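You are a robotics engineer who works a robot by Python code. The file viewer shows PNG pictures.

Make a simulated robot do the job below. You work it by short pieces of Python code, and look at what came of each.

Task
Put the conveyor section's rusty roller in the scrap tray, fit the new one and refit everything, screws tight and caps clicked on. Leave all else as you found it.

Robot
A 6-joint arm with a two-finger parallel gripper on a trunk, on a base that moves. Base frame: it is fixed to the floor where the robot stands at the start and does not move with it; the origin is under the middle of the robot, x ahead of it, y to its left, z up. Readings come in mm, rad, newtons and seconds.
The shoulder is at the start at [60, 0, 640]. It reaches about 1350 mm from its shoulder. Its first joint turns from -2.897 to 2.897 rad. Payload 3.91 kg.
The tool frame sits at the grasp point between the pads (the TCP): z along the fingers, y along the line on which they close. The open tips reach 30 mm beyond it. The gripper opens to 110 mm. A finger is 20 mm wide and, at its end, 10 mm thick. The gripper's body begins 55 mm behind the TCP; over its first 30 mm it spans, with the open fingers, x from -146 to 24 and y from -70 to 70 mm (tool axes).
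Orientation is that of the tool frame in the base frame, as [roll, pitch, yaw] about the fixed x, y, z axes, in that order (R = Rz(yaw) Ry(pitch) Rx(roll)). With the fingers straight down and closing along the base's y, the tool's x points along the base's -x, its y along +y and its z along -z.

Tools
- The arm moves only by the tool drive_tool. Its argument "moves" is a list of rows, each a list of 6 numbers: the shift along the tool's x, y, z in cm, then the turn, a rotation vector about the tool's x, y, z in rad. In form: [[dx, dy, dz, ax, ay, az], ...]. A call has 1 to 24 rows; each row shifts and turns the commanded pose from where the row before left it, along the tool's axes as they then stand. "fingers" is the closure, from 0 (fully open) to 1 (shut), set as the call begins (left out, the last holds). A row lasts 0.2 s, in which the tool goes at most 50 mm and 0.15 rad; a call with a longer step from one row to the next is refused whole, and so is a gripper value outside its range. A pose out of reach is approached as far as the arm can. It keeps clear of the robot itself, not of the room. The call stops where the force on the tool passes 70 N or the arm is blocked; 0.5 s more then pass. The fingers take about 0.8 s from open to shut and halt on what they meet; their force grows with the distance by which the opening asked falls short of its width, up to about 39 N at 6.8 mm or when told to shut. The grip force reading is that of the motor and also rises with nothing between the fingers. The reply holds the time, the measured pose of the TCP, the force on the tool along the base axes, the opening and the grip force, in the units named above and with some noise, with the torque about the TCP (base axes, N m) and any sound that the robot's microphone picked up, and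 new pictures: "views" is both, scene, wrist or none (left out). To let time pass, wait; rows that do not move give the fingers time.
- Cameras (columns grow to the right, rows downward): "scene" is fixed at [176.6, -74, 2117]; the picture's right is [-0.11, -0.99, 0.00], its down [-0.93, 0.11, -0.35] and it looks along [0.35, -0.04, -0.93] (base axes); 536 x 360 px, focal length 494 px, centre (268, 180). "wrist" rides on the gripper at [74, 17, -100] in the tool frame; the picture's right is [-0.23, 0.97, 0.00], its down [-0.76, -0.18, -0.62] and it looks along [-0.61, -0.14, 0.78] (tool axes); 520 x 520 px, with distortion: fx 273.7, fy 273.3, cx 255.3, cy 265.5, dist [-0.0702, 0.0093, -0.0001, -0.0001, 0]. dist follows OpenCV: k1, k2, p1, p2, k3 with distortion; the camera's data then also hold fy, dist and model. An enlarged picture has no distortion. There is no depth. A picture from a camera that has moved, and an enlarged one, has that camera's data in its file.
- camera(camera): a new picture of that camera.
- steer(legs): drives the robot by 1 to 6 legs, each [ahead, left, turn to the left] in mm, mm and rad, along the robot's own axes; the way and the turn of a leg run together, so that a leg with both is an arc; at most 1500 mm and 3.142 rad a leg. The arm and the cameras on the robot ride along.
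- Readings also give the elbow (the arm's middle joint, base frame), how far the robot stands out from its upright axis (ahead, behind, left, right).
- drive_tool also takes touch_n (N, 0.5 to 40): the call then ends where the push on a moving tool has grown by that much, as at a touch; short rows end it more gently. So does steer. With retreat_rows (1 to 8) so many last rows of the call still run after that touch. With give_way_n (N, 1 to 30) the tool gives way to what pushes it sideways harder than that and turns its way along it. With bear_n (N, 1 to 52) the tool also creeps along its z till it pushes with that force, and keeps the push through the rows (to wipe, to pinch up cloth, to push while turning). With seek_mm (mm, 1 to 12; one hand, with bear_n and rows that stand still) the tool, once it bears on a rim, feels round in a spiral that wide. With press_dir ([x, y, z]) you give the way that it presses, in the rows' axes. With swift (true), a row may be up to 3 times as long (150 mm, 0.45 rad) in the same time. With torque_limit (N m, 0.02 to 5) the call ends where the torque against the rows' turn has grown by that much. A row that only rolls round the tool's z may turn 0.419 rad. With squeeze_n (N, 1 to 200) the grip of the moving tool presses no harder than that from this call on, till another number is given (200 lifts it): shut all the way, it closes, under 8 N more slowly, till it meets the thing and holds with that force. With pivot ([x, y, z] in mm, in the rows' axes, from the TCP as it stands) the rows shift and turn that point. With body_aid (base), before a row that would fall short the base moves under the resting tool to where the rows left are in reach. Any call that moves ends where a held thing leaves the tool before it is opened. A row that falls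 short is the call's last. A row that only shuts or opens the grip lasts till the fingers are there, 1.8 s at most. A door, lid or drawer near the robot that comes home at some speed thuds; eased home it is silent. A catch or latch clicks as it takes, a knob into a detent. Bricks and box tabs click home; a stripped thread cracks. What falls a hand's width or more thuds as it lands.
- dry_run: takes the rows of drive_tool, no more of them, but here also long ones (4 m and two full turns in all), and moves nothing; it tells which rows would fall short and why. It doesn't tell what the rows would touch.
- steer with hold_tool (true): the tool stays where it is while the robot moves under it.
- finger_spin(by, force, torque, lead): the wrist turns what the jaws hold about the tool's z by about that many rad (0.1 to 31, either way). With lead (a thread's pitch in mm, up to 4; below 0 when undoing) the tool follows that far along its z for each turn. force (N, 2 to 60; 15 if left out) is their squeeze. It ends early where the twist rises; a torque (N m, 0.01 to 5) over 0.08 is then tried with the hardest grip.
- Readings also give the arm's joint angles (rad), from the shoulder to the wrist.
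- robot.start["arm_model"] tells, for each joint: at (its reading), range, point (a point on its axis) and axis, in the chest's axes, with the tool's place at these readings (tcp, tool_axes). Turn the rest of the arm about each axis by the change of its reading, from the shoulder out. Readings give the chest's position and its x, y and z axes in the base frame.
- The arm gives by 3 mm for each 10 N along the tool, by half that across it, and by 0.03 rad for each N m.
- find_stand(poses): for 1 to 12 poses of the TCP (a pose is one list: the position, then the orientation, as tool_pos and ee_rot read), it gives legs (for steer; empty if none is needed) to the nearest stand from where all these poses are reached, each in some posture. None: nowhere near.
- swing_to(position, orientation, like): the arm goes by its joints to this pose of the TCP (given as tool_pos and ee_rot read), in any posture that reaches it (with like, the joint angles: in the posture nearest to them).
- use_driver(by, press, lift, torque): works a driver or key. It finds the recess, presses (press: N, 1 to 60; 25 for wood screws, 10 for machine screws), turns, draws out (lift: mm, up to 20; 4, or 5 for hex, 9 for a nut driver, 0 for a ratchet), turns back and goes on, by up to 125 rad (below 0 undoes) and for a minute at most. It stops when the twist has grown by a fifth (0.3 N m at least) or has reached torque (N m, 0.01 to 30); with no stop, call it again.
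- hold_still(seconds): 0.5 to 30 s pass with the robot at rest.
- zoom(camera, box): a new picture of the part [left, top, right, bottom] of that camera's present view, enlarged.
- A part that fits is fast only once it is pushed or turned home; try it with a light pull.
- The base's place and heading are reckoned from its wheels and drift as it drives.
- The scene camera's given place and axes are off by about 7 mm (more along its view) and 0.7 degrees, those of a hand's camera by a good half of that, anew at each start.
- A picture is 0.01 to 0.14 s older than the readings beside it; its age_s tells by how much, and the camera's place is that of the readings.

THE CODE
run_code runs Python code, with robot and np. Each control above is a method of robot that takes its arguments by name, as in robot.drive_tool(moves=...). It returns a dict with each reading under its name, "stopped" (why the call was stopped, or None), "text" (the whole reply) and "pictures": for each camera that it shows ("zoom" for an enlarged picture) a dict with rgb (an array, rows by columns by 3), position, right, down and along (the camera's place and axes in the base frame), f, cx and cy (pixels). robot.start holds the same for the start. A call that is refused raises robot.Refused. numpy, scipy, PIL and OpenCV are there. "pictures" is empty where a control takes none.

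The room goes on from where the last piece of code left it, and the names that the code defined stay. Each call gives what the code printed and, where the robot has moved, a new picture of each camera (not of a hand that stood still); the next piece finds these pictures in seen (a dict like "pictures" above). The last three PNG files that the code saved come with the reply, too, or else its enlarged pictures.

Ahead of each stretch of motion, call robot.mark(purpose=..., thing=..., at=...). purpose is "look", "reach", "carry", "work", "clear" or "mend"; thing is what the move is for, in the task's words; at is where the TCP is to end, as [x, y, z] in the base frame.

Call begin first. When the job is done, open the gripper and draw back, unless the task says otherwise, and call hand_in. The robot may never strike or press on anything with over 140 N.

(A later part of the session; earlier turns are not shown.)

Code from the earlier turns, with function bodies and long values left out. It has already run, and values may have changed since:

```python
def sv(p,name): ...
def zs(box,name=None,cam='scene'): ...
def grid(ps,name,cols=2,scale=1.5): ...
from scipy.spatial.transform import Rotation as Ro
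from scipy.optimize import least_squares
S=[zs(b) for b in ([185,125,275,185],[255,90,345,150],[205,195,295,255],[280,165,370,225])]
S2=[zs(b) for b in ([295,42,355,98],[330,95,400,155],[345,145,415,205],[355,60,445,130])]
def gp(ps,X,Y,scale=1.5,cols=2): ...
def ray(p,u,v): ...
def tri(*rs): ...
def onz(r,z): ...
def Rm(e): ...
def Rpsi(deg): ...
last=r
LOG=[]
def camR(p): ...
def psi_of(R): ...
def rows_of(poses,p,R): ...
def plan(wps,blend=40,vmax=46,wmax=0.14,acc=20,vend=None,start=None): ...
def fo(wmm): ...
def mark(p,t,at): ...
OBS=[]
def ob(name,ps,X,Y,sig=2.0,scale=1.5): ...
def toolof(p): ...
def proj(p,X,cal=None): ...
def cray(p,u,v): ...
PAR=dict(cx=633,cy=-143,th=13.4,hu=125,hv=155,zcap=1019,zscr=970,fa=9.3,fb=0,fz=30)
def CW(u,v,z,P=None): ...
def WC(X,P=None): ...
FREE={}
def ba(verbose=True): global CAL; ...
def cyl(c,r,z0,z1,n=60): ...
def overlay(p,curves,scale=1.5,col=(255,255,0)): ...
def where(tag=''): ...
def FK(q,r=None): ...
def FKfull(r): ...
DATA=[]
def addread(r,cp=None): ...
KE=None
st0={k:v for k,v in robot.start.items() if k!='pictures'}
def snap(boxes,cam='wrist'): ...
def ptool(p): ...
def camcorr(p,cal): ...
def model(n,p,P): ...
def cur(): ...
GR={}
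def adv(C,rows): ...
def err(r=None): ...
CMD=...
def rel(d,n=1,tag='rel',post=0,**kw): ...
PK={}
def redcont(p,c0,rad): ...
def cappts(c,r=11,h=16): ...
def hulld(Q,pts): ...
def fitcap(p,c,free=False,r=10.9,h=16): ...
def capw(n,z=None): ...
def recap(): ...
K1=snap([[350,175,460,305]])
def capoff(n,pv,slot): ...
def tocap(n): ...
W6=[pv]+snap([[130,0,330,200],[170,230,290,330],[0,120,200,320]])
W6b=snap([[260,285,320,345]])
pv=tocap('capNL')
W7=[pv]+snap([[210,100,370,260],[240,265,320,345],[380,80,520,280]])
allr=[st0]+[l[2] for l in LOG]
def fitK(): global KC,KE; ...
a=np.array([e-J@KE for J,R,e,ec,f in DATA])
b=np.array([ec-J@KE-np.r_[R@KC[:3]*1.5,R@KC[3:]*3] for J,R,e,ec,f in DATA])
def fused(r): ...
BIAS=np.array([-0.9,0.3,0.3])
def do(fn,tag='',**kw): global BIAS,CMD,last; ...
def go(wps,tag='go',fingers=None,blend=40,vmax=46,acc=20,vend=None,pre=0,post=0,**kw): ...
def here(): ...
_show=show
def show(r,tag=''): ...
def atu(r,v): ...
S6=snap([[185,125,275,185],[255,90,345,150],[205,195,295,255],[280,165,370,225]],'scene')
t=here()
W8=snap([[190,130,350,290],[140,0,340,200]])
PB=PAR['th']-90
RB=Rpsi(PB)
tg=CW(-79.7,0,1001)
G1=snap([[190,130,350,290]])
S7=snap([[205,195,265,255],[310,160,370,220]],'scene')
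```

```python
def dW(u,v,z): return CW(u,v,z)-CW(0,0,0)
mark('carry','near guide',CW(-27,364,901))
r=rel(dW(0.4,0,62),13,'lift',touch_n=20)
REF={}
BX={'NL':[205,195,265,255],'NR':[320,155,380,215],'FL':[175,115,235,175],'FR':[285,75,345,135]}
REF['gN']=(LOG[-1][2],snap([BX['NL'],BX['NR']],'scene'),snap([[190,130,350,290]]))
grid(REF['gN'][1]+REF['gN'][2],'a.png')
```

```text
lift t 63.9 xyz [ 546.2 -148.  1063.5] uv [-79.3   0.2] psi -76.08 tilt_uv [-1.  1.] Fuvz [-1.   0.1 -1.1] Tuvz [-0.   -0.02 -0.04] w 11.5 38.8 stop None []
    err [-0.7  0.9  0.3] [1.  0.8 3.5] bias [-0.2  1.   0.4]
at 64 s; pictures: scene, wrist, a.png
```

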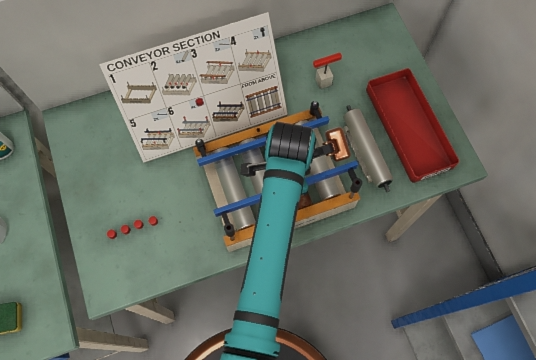

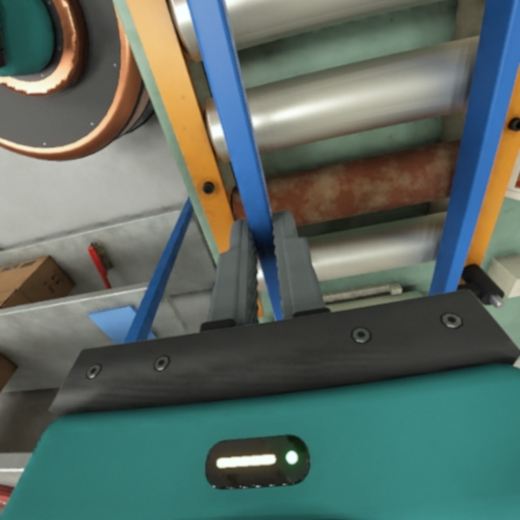

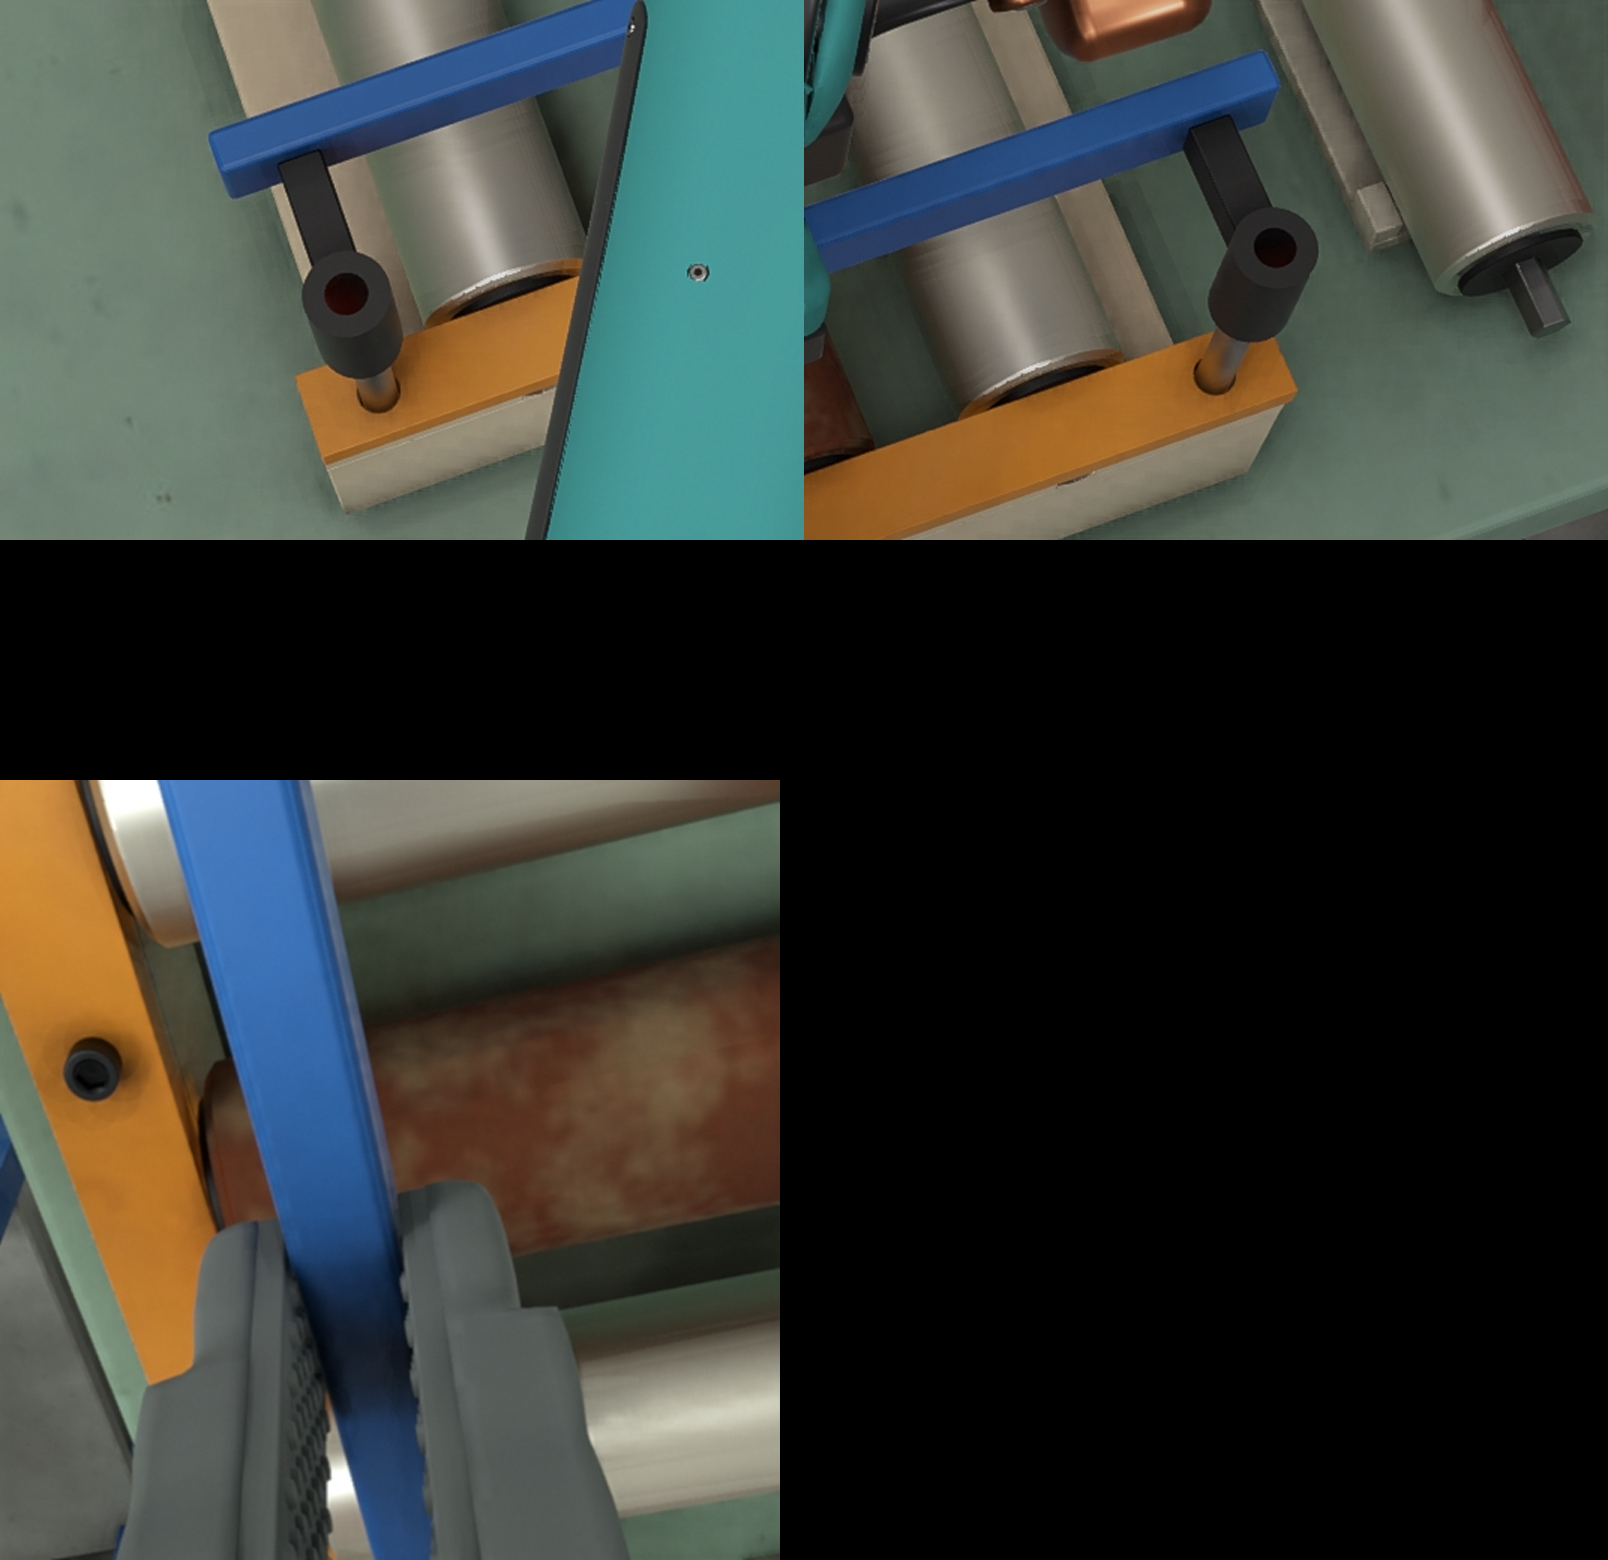

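```python
def tiltv(deg): return Ro.from_rotvec(dW(0,1,0)*np.radians(deg)).as_matrix()@RB
pk=CW(-27,364,901);t=here()
go([t+[0,0,18],(CW(-32,364,1082),RB),(pk+[0,0,50],tiltv(24)),pk+[0,0,9]],blend=[18,40,25],vend=14)
r=rel([0,0,-16],8,'touch',touch_n=3)
G2=snap([[190,130,350,290]]);S8=snap([[75,215,135,275],[170,190,230,250]],'scene');grid(S8+G2,'a.png')
```

```text
go t 68.1 xyz [510.7 217.8 911.2] uv [-27. 364.] psi -76.23 tilt_uv [-409.   -1.] Fuvz [-0.3  0.4 -1.8] Tuvz [ 0.03 -0.05 -0.03] w 11.5 39.1 stop None []
    err [-0.3  0.9  1.6] [-1.3  2.7  0.8] bias [-0.3  1.   0.8]
touch t 70.0 xyz [510.6 217.  901.7] uv [-27.4 363.2] psi -76.21 tilt_uv [-410.   -1.] Fuvz [-0.5 -0.2 -2.1] Tuvz [ 0.   -0.03  0.01] w 11.5 38.7 stop stopped in row 7: the force on the tool changed by as much as was asked []
    err [-0.4  0.2  0.8] [-1.3  3.   1.2] bias [-0.3  1.   0.8]
at 70 s; pictures: scene, wrist, a.png
```

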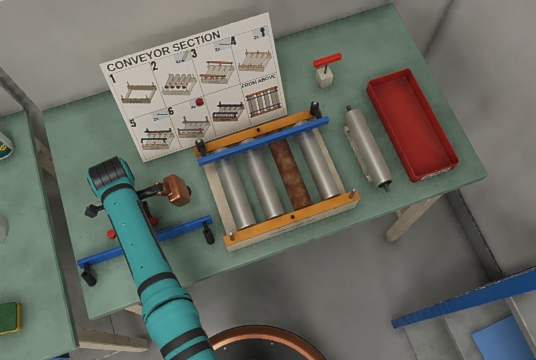

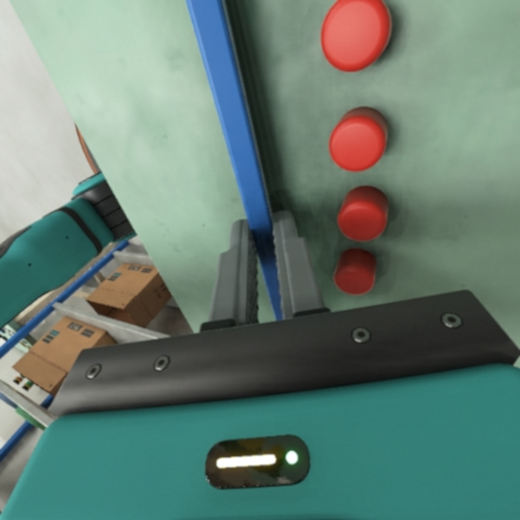

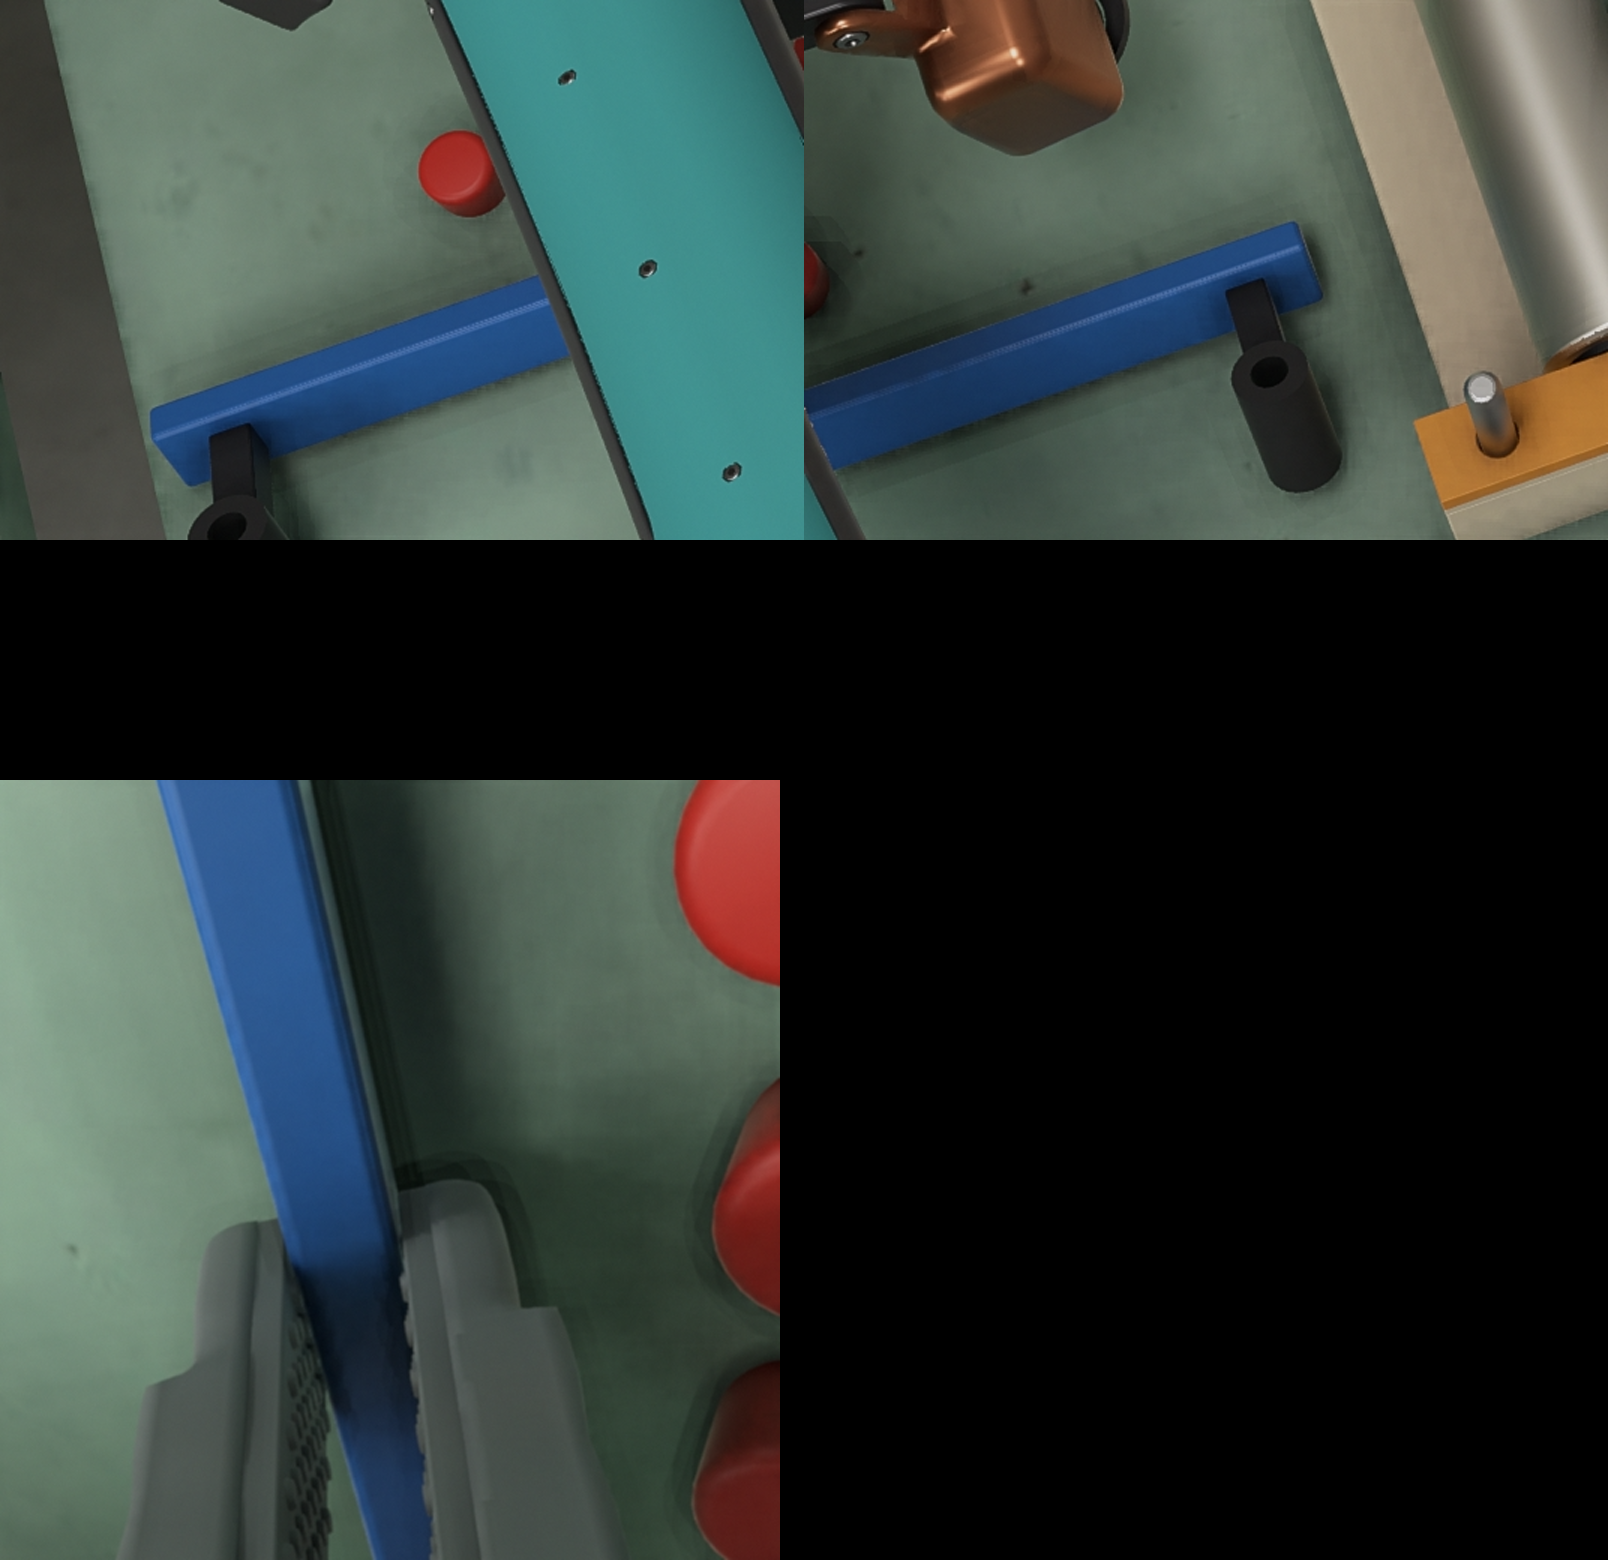

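```python
PK['gN']=LOG[-1][2]
mark('clear','near guide',here()-CMD[1][:,2]*30)
do(robot.drive_tool,'open',moves=[[0]*6],fingers=fo(22))
G3=snap([[190,130,350,290]]);S9=snap([[75,215,135,275],[170,190,230,250]],'scene');grid(S9+G3,'a.png')
```

```text
open t 70.5 xyz [510.3 216.8 901.3] uv [-27.7 363.1] psi -76.17 tilt_uv [-412.   -2.] Fuvz [ 0.1  0.1 -0.6] Tuvz [-0.03  0.02 -0.02] w 22.5 0.0 stop None []
    err [-0.7 -0.   0.4] [-2.5  5.1  1.9] bias [-0.4  0.6  0.6]
at 71 s; pictures: scene, wrist, a.png
```

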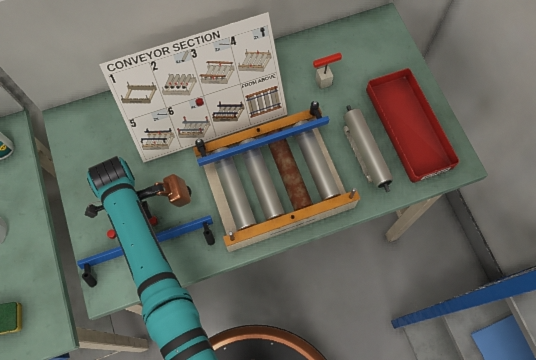

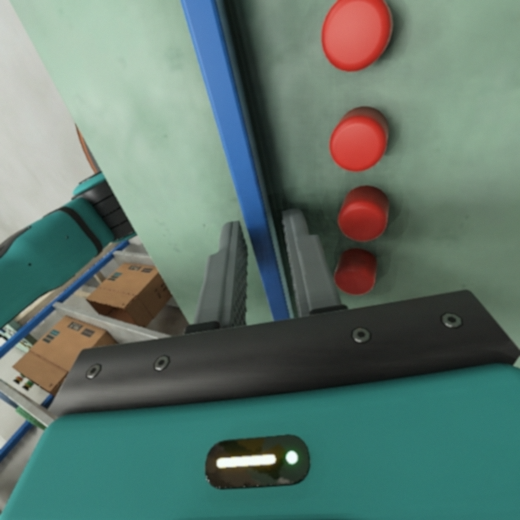

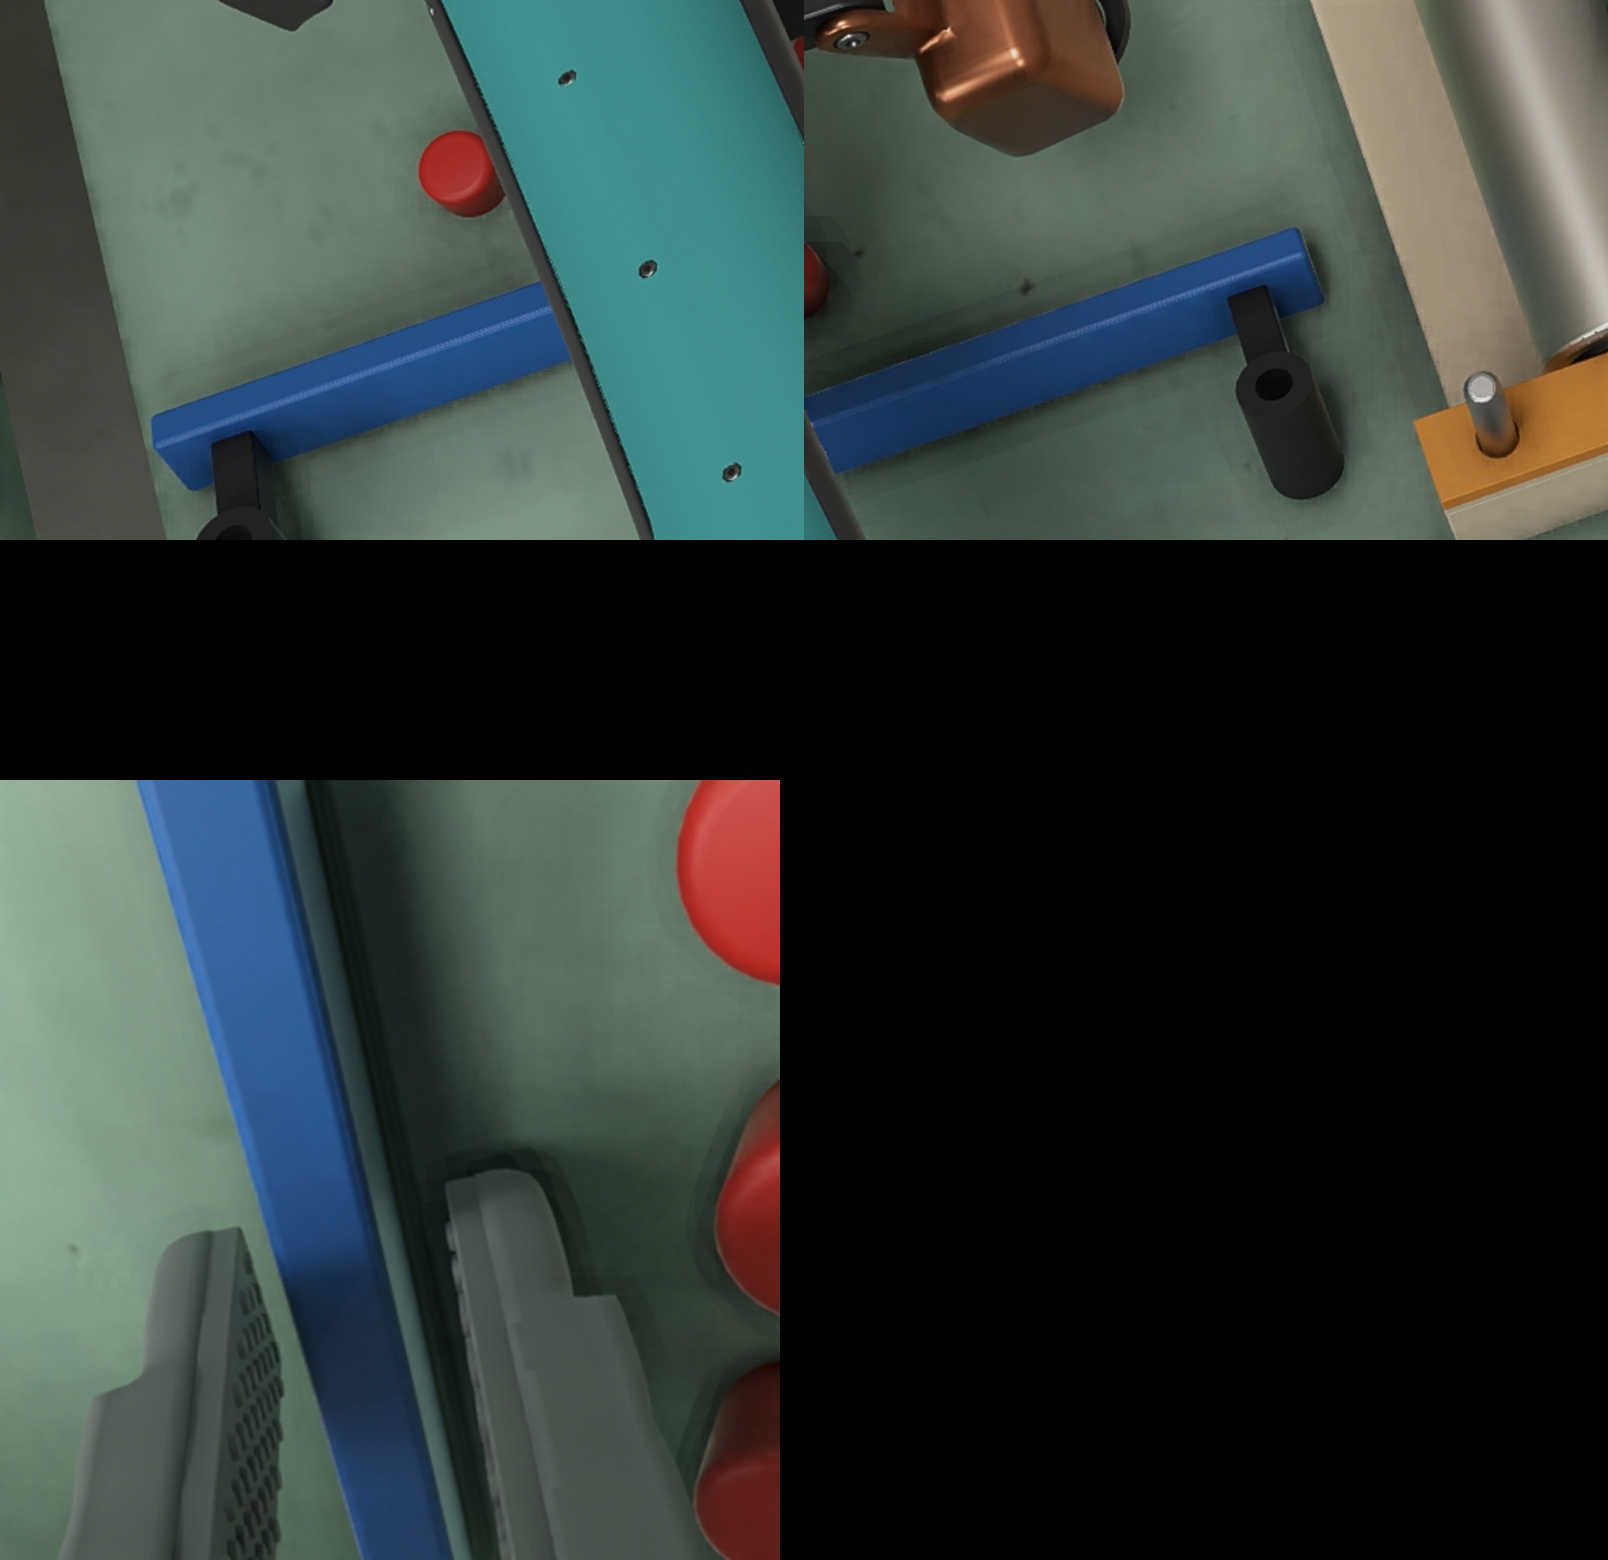

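```python
t=here();Rt=CMD[1]
tg=CW(78.6,0,1001.5);mark('reach','far guide',tg)
go([(t-Rt[:,2]*35,Rt),(CW(10,330,1062),tiltv(10)),(tg+[0,0,62],RB),tg+[0,0,24]],blend=[20,60,30],vend=14)
S10=snap([[65,235,125,295],[170,190,230,250]],'scene')
W9=snap([[190,130,350,290]]);grid(S10+W9,'a.png')
```

```text
go t 74.5 xyz [ 699.6 -109.8 1025.3] uv [78.8  1. ] psi -76.17 tilt_uv [-1.  1.] Fuvz [ 0.1 -0.8  0.6] Tuvz [ 0.03  0.03 -0.03] w 22.5 0.1 stop None []
    err [-0.5  1.6  0.5] [0.7 1.1 1.9] bias [-0.4  1.   0.6]
at 74 s; pictures: scene, wrist, a.png
```

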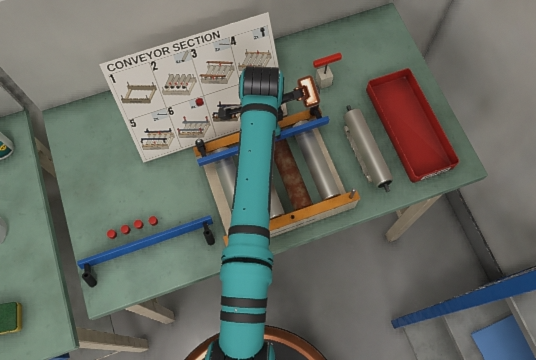

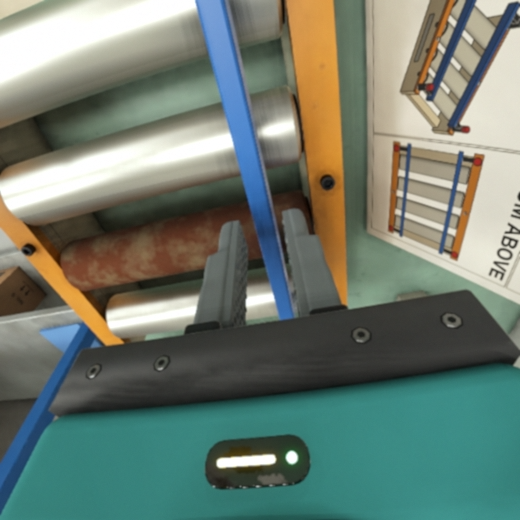

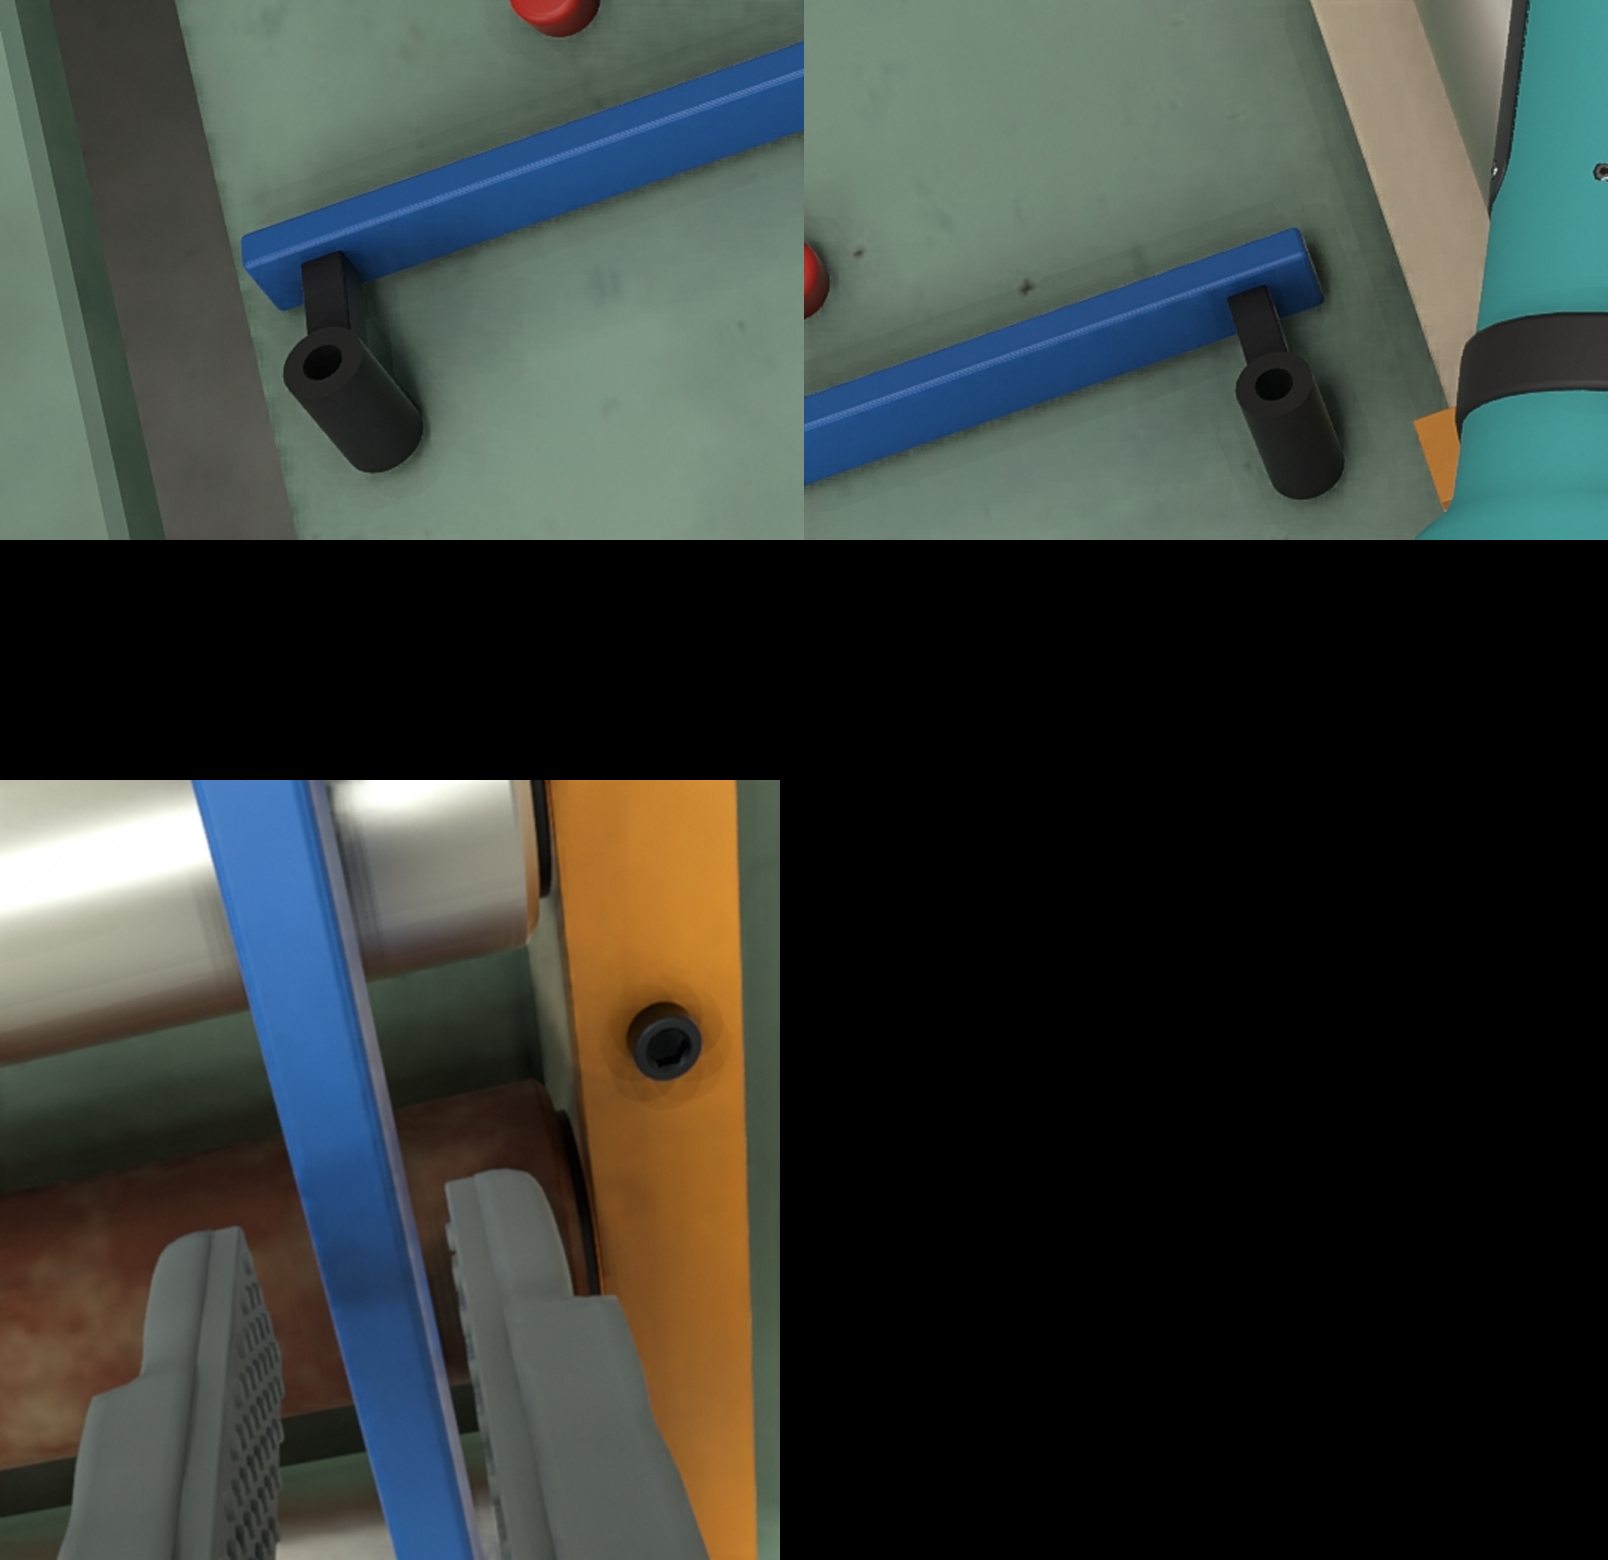

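```python
def gp1(p,X,Y,s=1.5): return p,(X+.5)/s-.5,(Y+.5)/s-.5
OBS.append(('scrF',)+gp1(W9[0],667,1047-780)+(2.0,))
e=[WC(onz(cray(*gp1(W9[0],X,Y)),984)) for X,Y in ((192,2),(398,775))];print(e)
ub=np.mean([x[0] for x in e])+6;print(ub)
ub=0.5*(ub+78.8)
tg=CW(ub,0,1001.5)
go([(tg,RB)],vend=8,acc=12)
r=do(robot.drive_tool,'grip',moves=[[0]*6],fingers=1.0);GR['gF']=LOG[-1][2];assert 10<r['gripper_width']<13
mark('carry','far guide',CW(52,364,901))
r=rel(dW(0,0,62),13,'lift',touch_n=20);assert not r['stopped']
REF['gF']=(LOG[-1][2],snap([BX['FL'],BX['FR']],'scene'),snap([[190,130,350,290]]))
grid(REF['gF'][1]+REF['gF'][2],'a.png')
```

```text
[array([ 73.  ,  54.83, 984.  ]), array([ 73.3 , -55.26, 984.  ])]
79.1490965059761
go t 75.4 xyz [ 699.3 -110.6 1001.4] uv [78.3  0.3] psi -76.13 tilt_uv [-2.  0.] Fuvz [-0.1  0.2  0. ] Tuvz [-0.02  0.   -0.01] w 22.5 0.0 stop None []
    err [-1.2  1.1  0.5] [-0.   2.1  2.5] bias [-0.7  1.   0.6]
grip t 76.0 xyz [ 699.3 -110.2 1001.4] uv [78.3  0.6] psi -76.16 tilt_uv [0. 1.] Fuvz [0.2 0.2 0.4] Tuvz [ 0.05 -0.13 -0.02] w 11.3 39.3 stop None []
    err [-1.2  1.4  0.5] [ 0.8 -0.   2.1] bias [-0.9  1.2  0.5]
lift t 79.1 xyz [ 699.9 -110.1 1063.2] uv [79.   0.6] psi -76.19 tilt_uv [-3.  1.] Fuvz [-1.  -0.2 -0.9] Tuvz [ 0.02  0.01 -0.01] w 11.2 38.9 stop None []
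    err [-0.6  1.5  0.3] [0.4 3.  1.6] bias [-0.8  1.3  0.5]
at 79 s; pictures: scene, wrist, a.png
```

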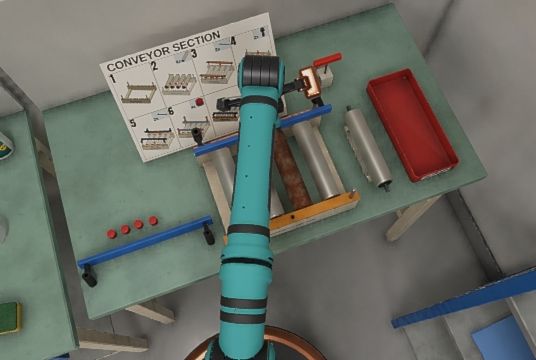

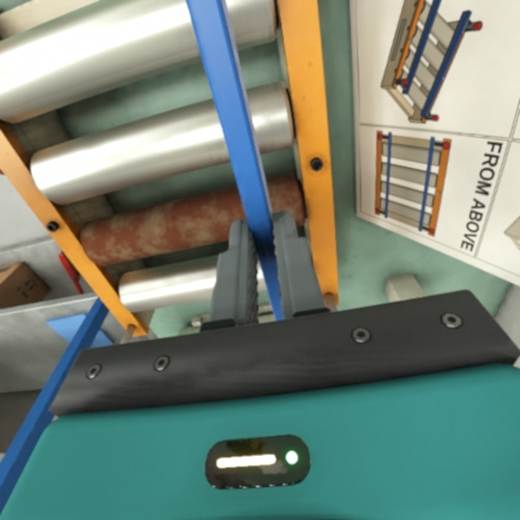

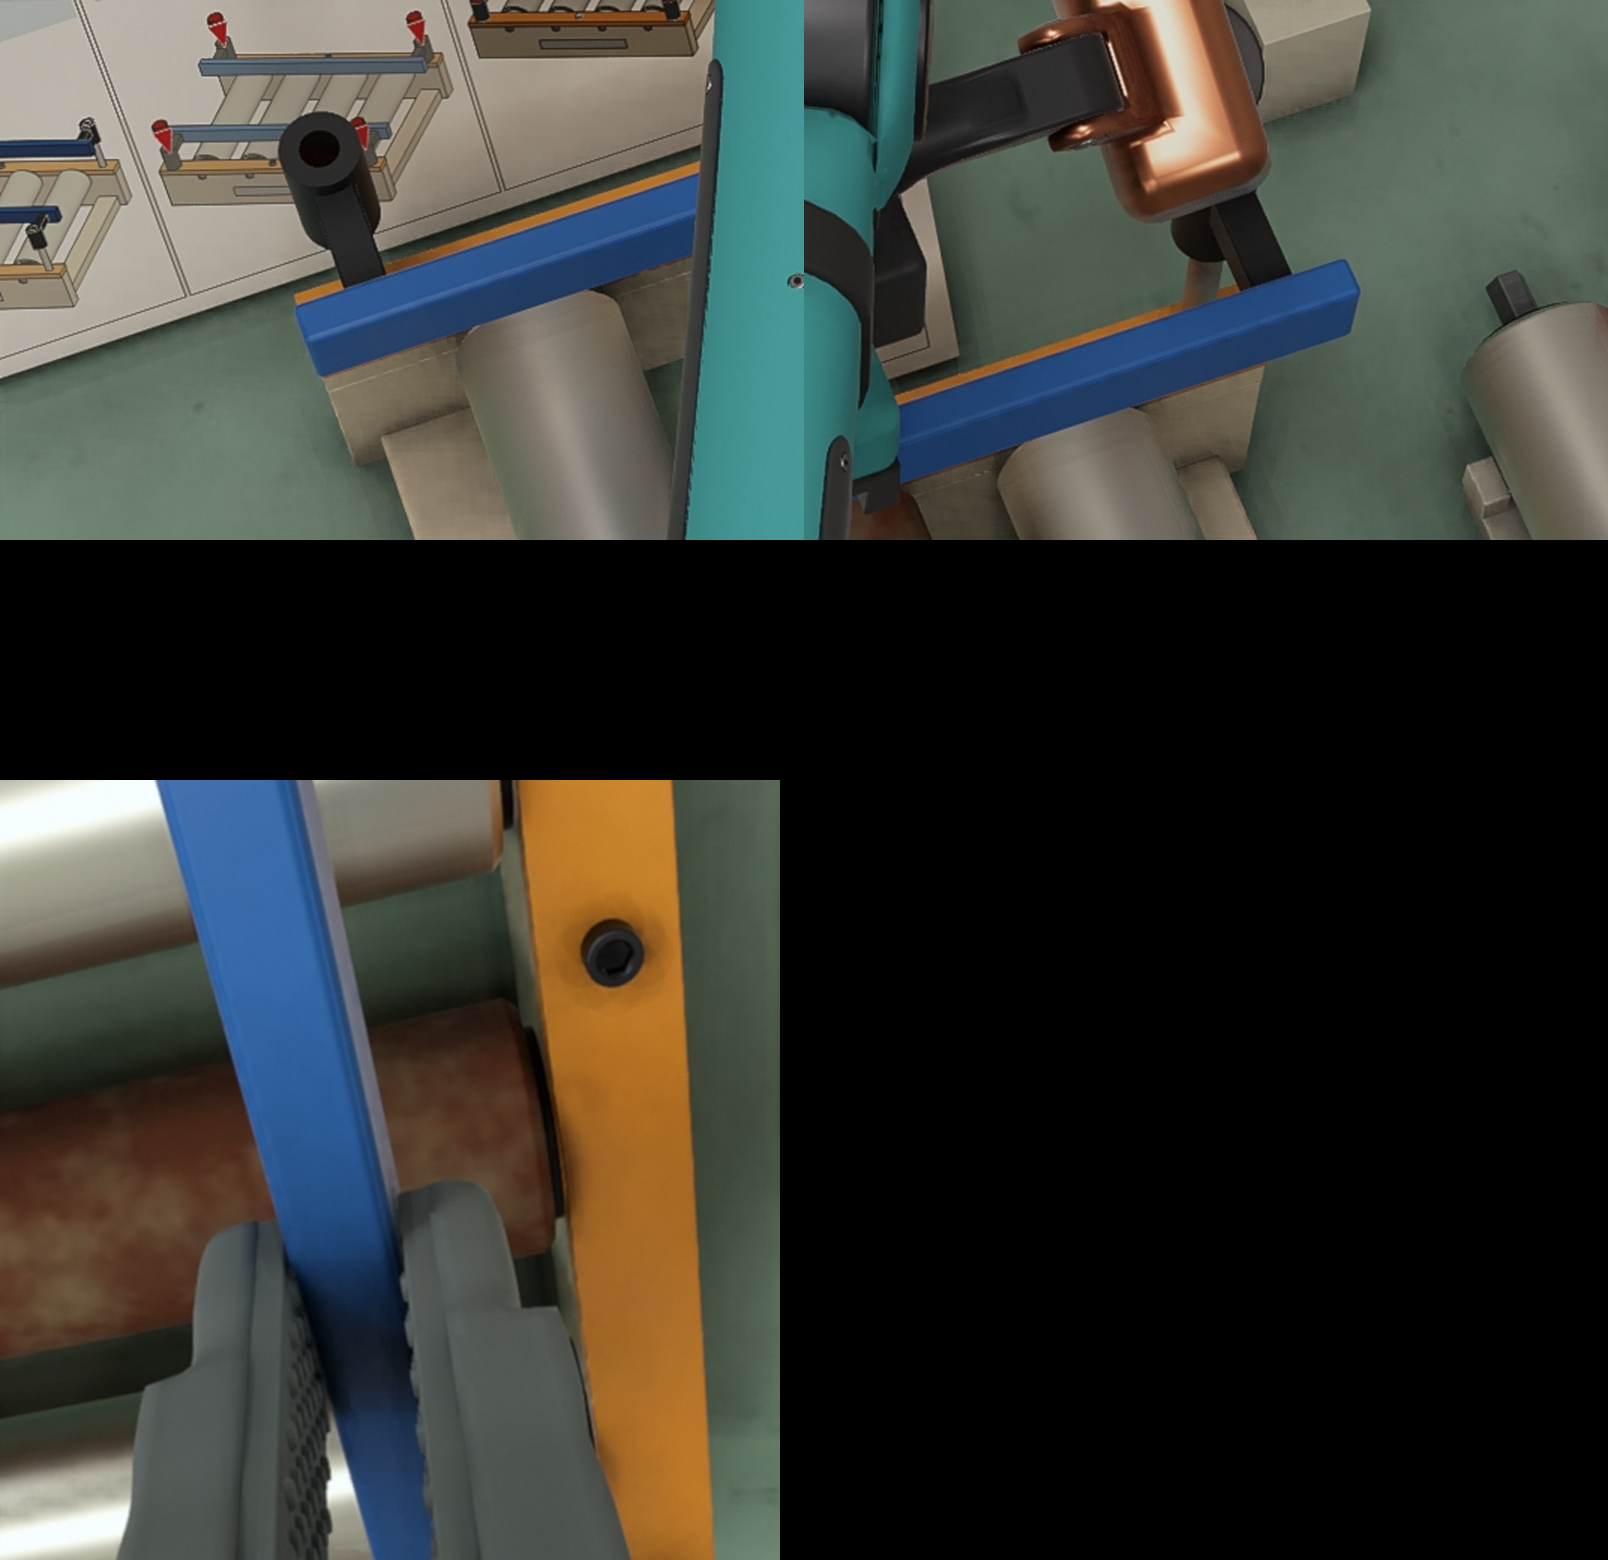

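```python
OBS.append(('scrF',)+gp1(REF['gF'][2][0],615,957-780)+(2.0,))
pk=CW(53,364,902);t=here()
go([t+[0,0,18],(CW(56,364,1082),RB),(pk+[0,0,50],tiltv(-20)),pk+[0,0,7]],blend=[18,40,25],vend=14)
r=rel([0,0,-14],7,'touch',touch_n=3);assert r['stopped']
PK['gF']=LOG[-1][2]
G4=snap([[190,130,350,290]]);S11=snap([[50,185,110,245],[155,145,215,205]],'scene')
mark('clear','far guide',here()-CMD[1][:,2]*30)
do(robot.drive_tool,'open',moves=[[0]*6],fingers=fo(22))
G5=snap([[190,130,350,290]]);S12=snap([[50,185,110,245],[155,145,215,205]],'scene');grid(G4+G5+S11+S12,'a.png',scale=1.2)
recap();ba(False)
# key handle: rounded box fitted to its red outline
def boxpts(c,hx,hy,hz,yaw,rr,R=None):
    a=np.radians(PAR['th']+yaw);Q=np.array([[np.cos(a),-np.sin(a),0],[np.sin(a),np.cos(a),0],[0,0,1]])
    if R is not None: Q=R@Q
    D=np.array([[np.cos(e)*np.cos(b),np.cos(e)*np.sin(b),np.sin(e)] for e in np.radians([-90,-60,-30,0,30,60,90]) for b in np.radians(np.arange(0,360,22.5))])
    Cn=np.array([[i*(hx-rr),j*(hy-rr),k*(hz-rr)] for i in(-1,1) for j in(-1,1) for k in(-1,1)])
    return (Cn[:,None]+rr*D[None]).reshape(-1,3)@Q.T+c
KV=[(S2[0],redcont(S2[0],np.array([285,115]),400)),(K1[0],redcont(K1[0],np.array([340,340]),400))]
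KV[1]=(KV[1][0],KV[1][1][KV[1][1][:,1]<470])
def fk(x):
    P=boxpts(CW(*x[:3]),*x[3:8]);return np.concatenate([hulld(proj(p,P),c)+0.5 for p,c in KV])
sol=least_squares(fk,[245,-240,970,8,40,8,0,3],loss='cauchy',diff_step=1e-4);print(sol.x,np.median(abs(sol.fun)));KEY=sol.x
print(WC(FREE['khole']))
```

```text
go t 83.2 xyz [588.1 236.7 910.6] uv [ 52.6 364. ] psi -76.19 tilt_uv [342.  -2.] Fuvz [ 1.1 -0.2 -1.1] Tuvz [0.02 0.05 0.02] w 11.2 39.2 stop None []
    err [-1.2  1.2  2.1] [-2.4 -0.6  1.5] bias [-0.9  1.2  1. ]
touch t 84.9 xyz [587.4 236.2 903.1] uv [ 51.8 363.7] psi -76.19 tilt_uv [342.   0.] Fuvz [-0.   0.2 -1.6] Tuvz [-0.02  0.03 -0.02] w 11.2 38.9 stop stopped in row 6: the force on the tool changed by as much as was asked []
    err [-1.9  0.7  1. ] [-0.3  0.   1.5] bias [-0.9  1.2  1. ]
open t 85.9 xyz [587.7 236.6 902.7] uv [ 52.2 364. ] psi -76.18 tilt_uv [342.   0.] Fuvz [ 0.1 -0.1 -0.2] Tuvz [-0.04 -0.01 -0.01] w 22.6 0.1 stop None []
    err [-1.5  1.1  0.7] [-0.2  0.3  1.8] bias [-1.1  1.2  0.9]
wrist [5.3  4.55 3.08] [-6.95 -1.94 -6.19] sd [1.98 1.51 1.56] [0.3  0.39 0.94]
scene [-8.46 -9.72 -2.73] [-0.59  4.08  5.07]
{'cx': (623.32, 0.15), 'cy': (-129.44, 0.37), 'th': (13.72, 0.04), 'hu': (124.98, 0.07), 'hv': (155.12, 0.1), 'zcap': (1004.54, 0.78), 'zscr': (948.7, 0.98), 'fa': (9.57, 0.18), 'fb': (0.97, 0.22), 'fz': (30.0, 0.3), 'zpst': (996.15, 1.09)}
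big res [('f+-', 24, [3.4, -0.0]), ('scrN', 52, [2.8, 0.4]), ('scrN', 59, [-0.4, 4.6]), ('pstNR', 63, [-1.7, 0.7]), ('capNR', 68, [-0.9, 2.3]), ('capFR', 70, [0.1, -3.7]), ('capNL', 76, [3.0, 0.9])] rms 0.5252634106550959
[ 241.51 -238.69  978.02    7.53   39.68    9.53    0.33    4.52] 0.43883074285106716
[ 245.1  -240.56  910.67]
at 86 s; pictures: scene, wrist, a.png
```

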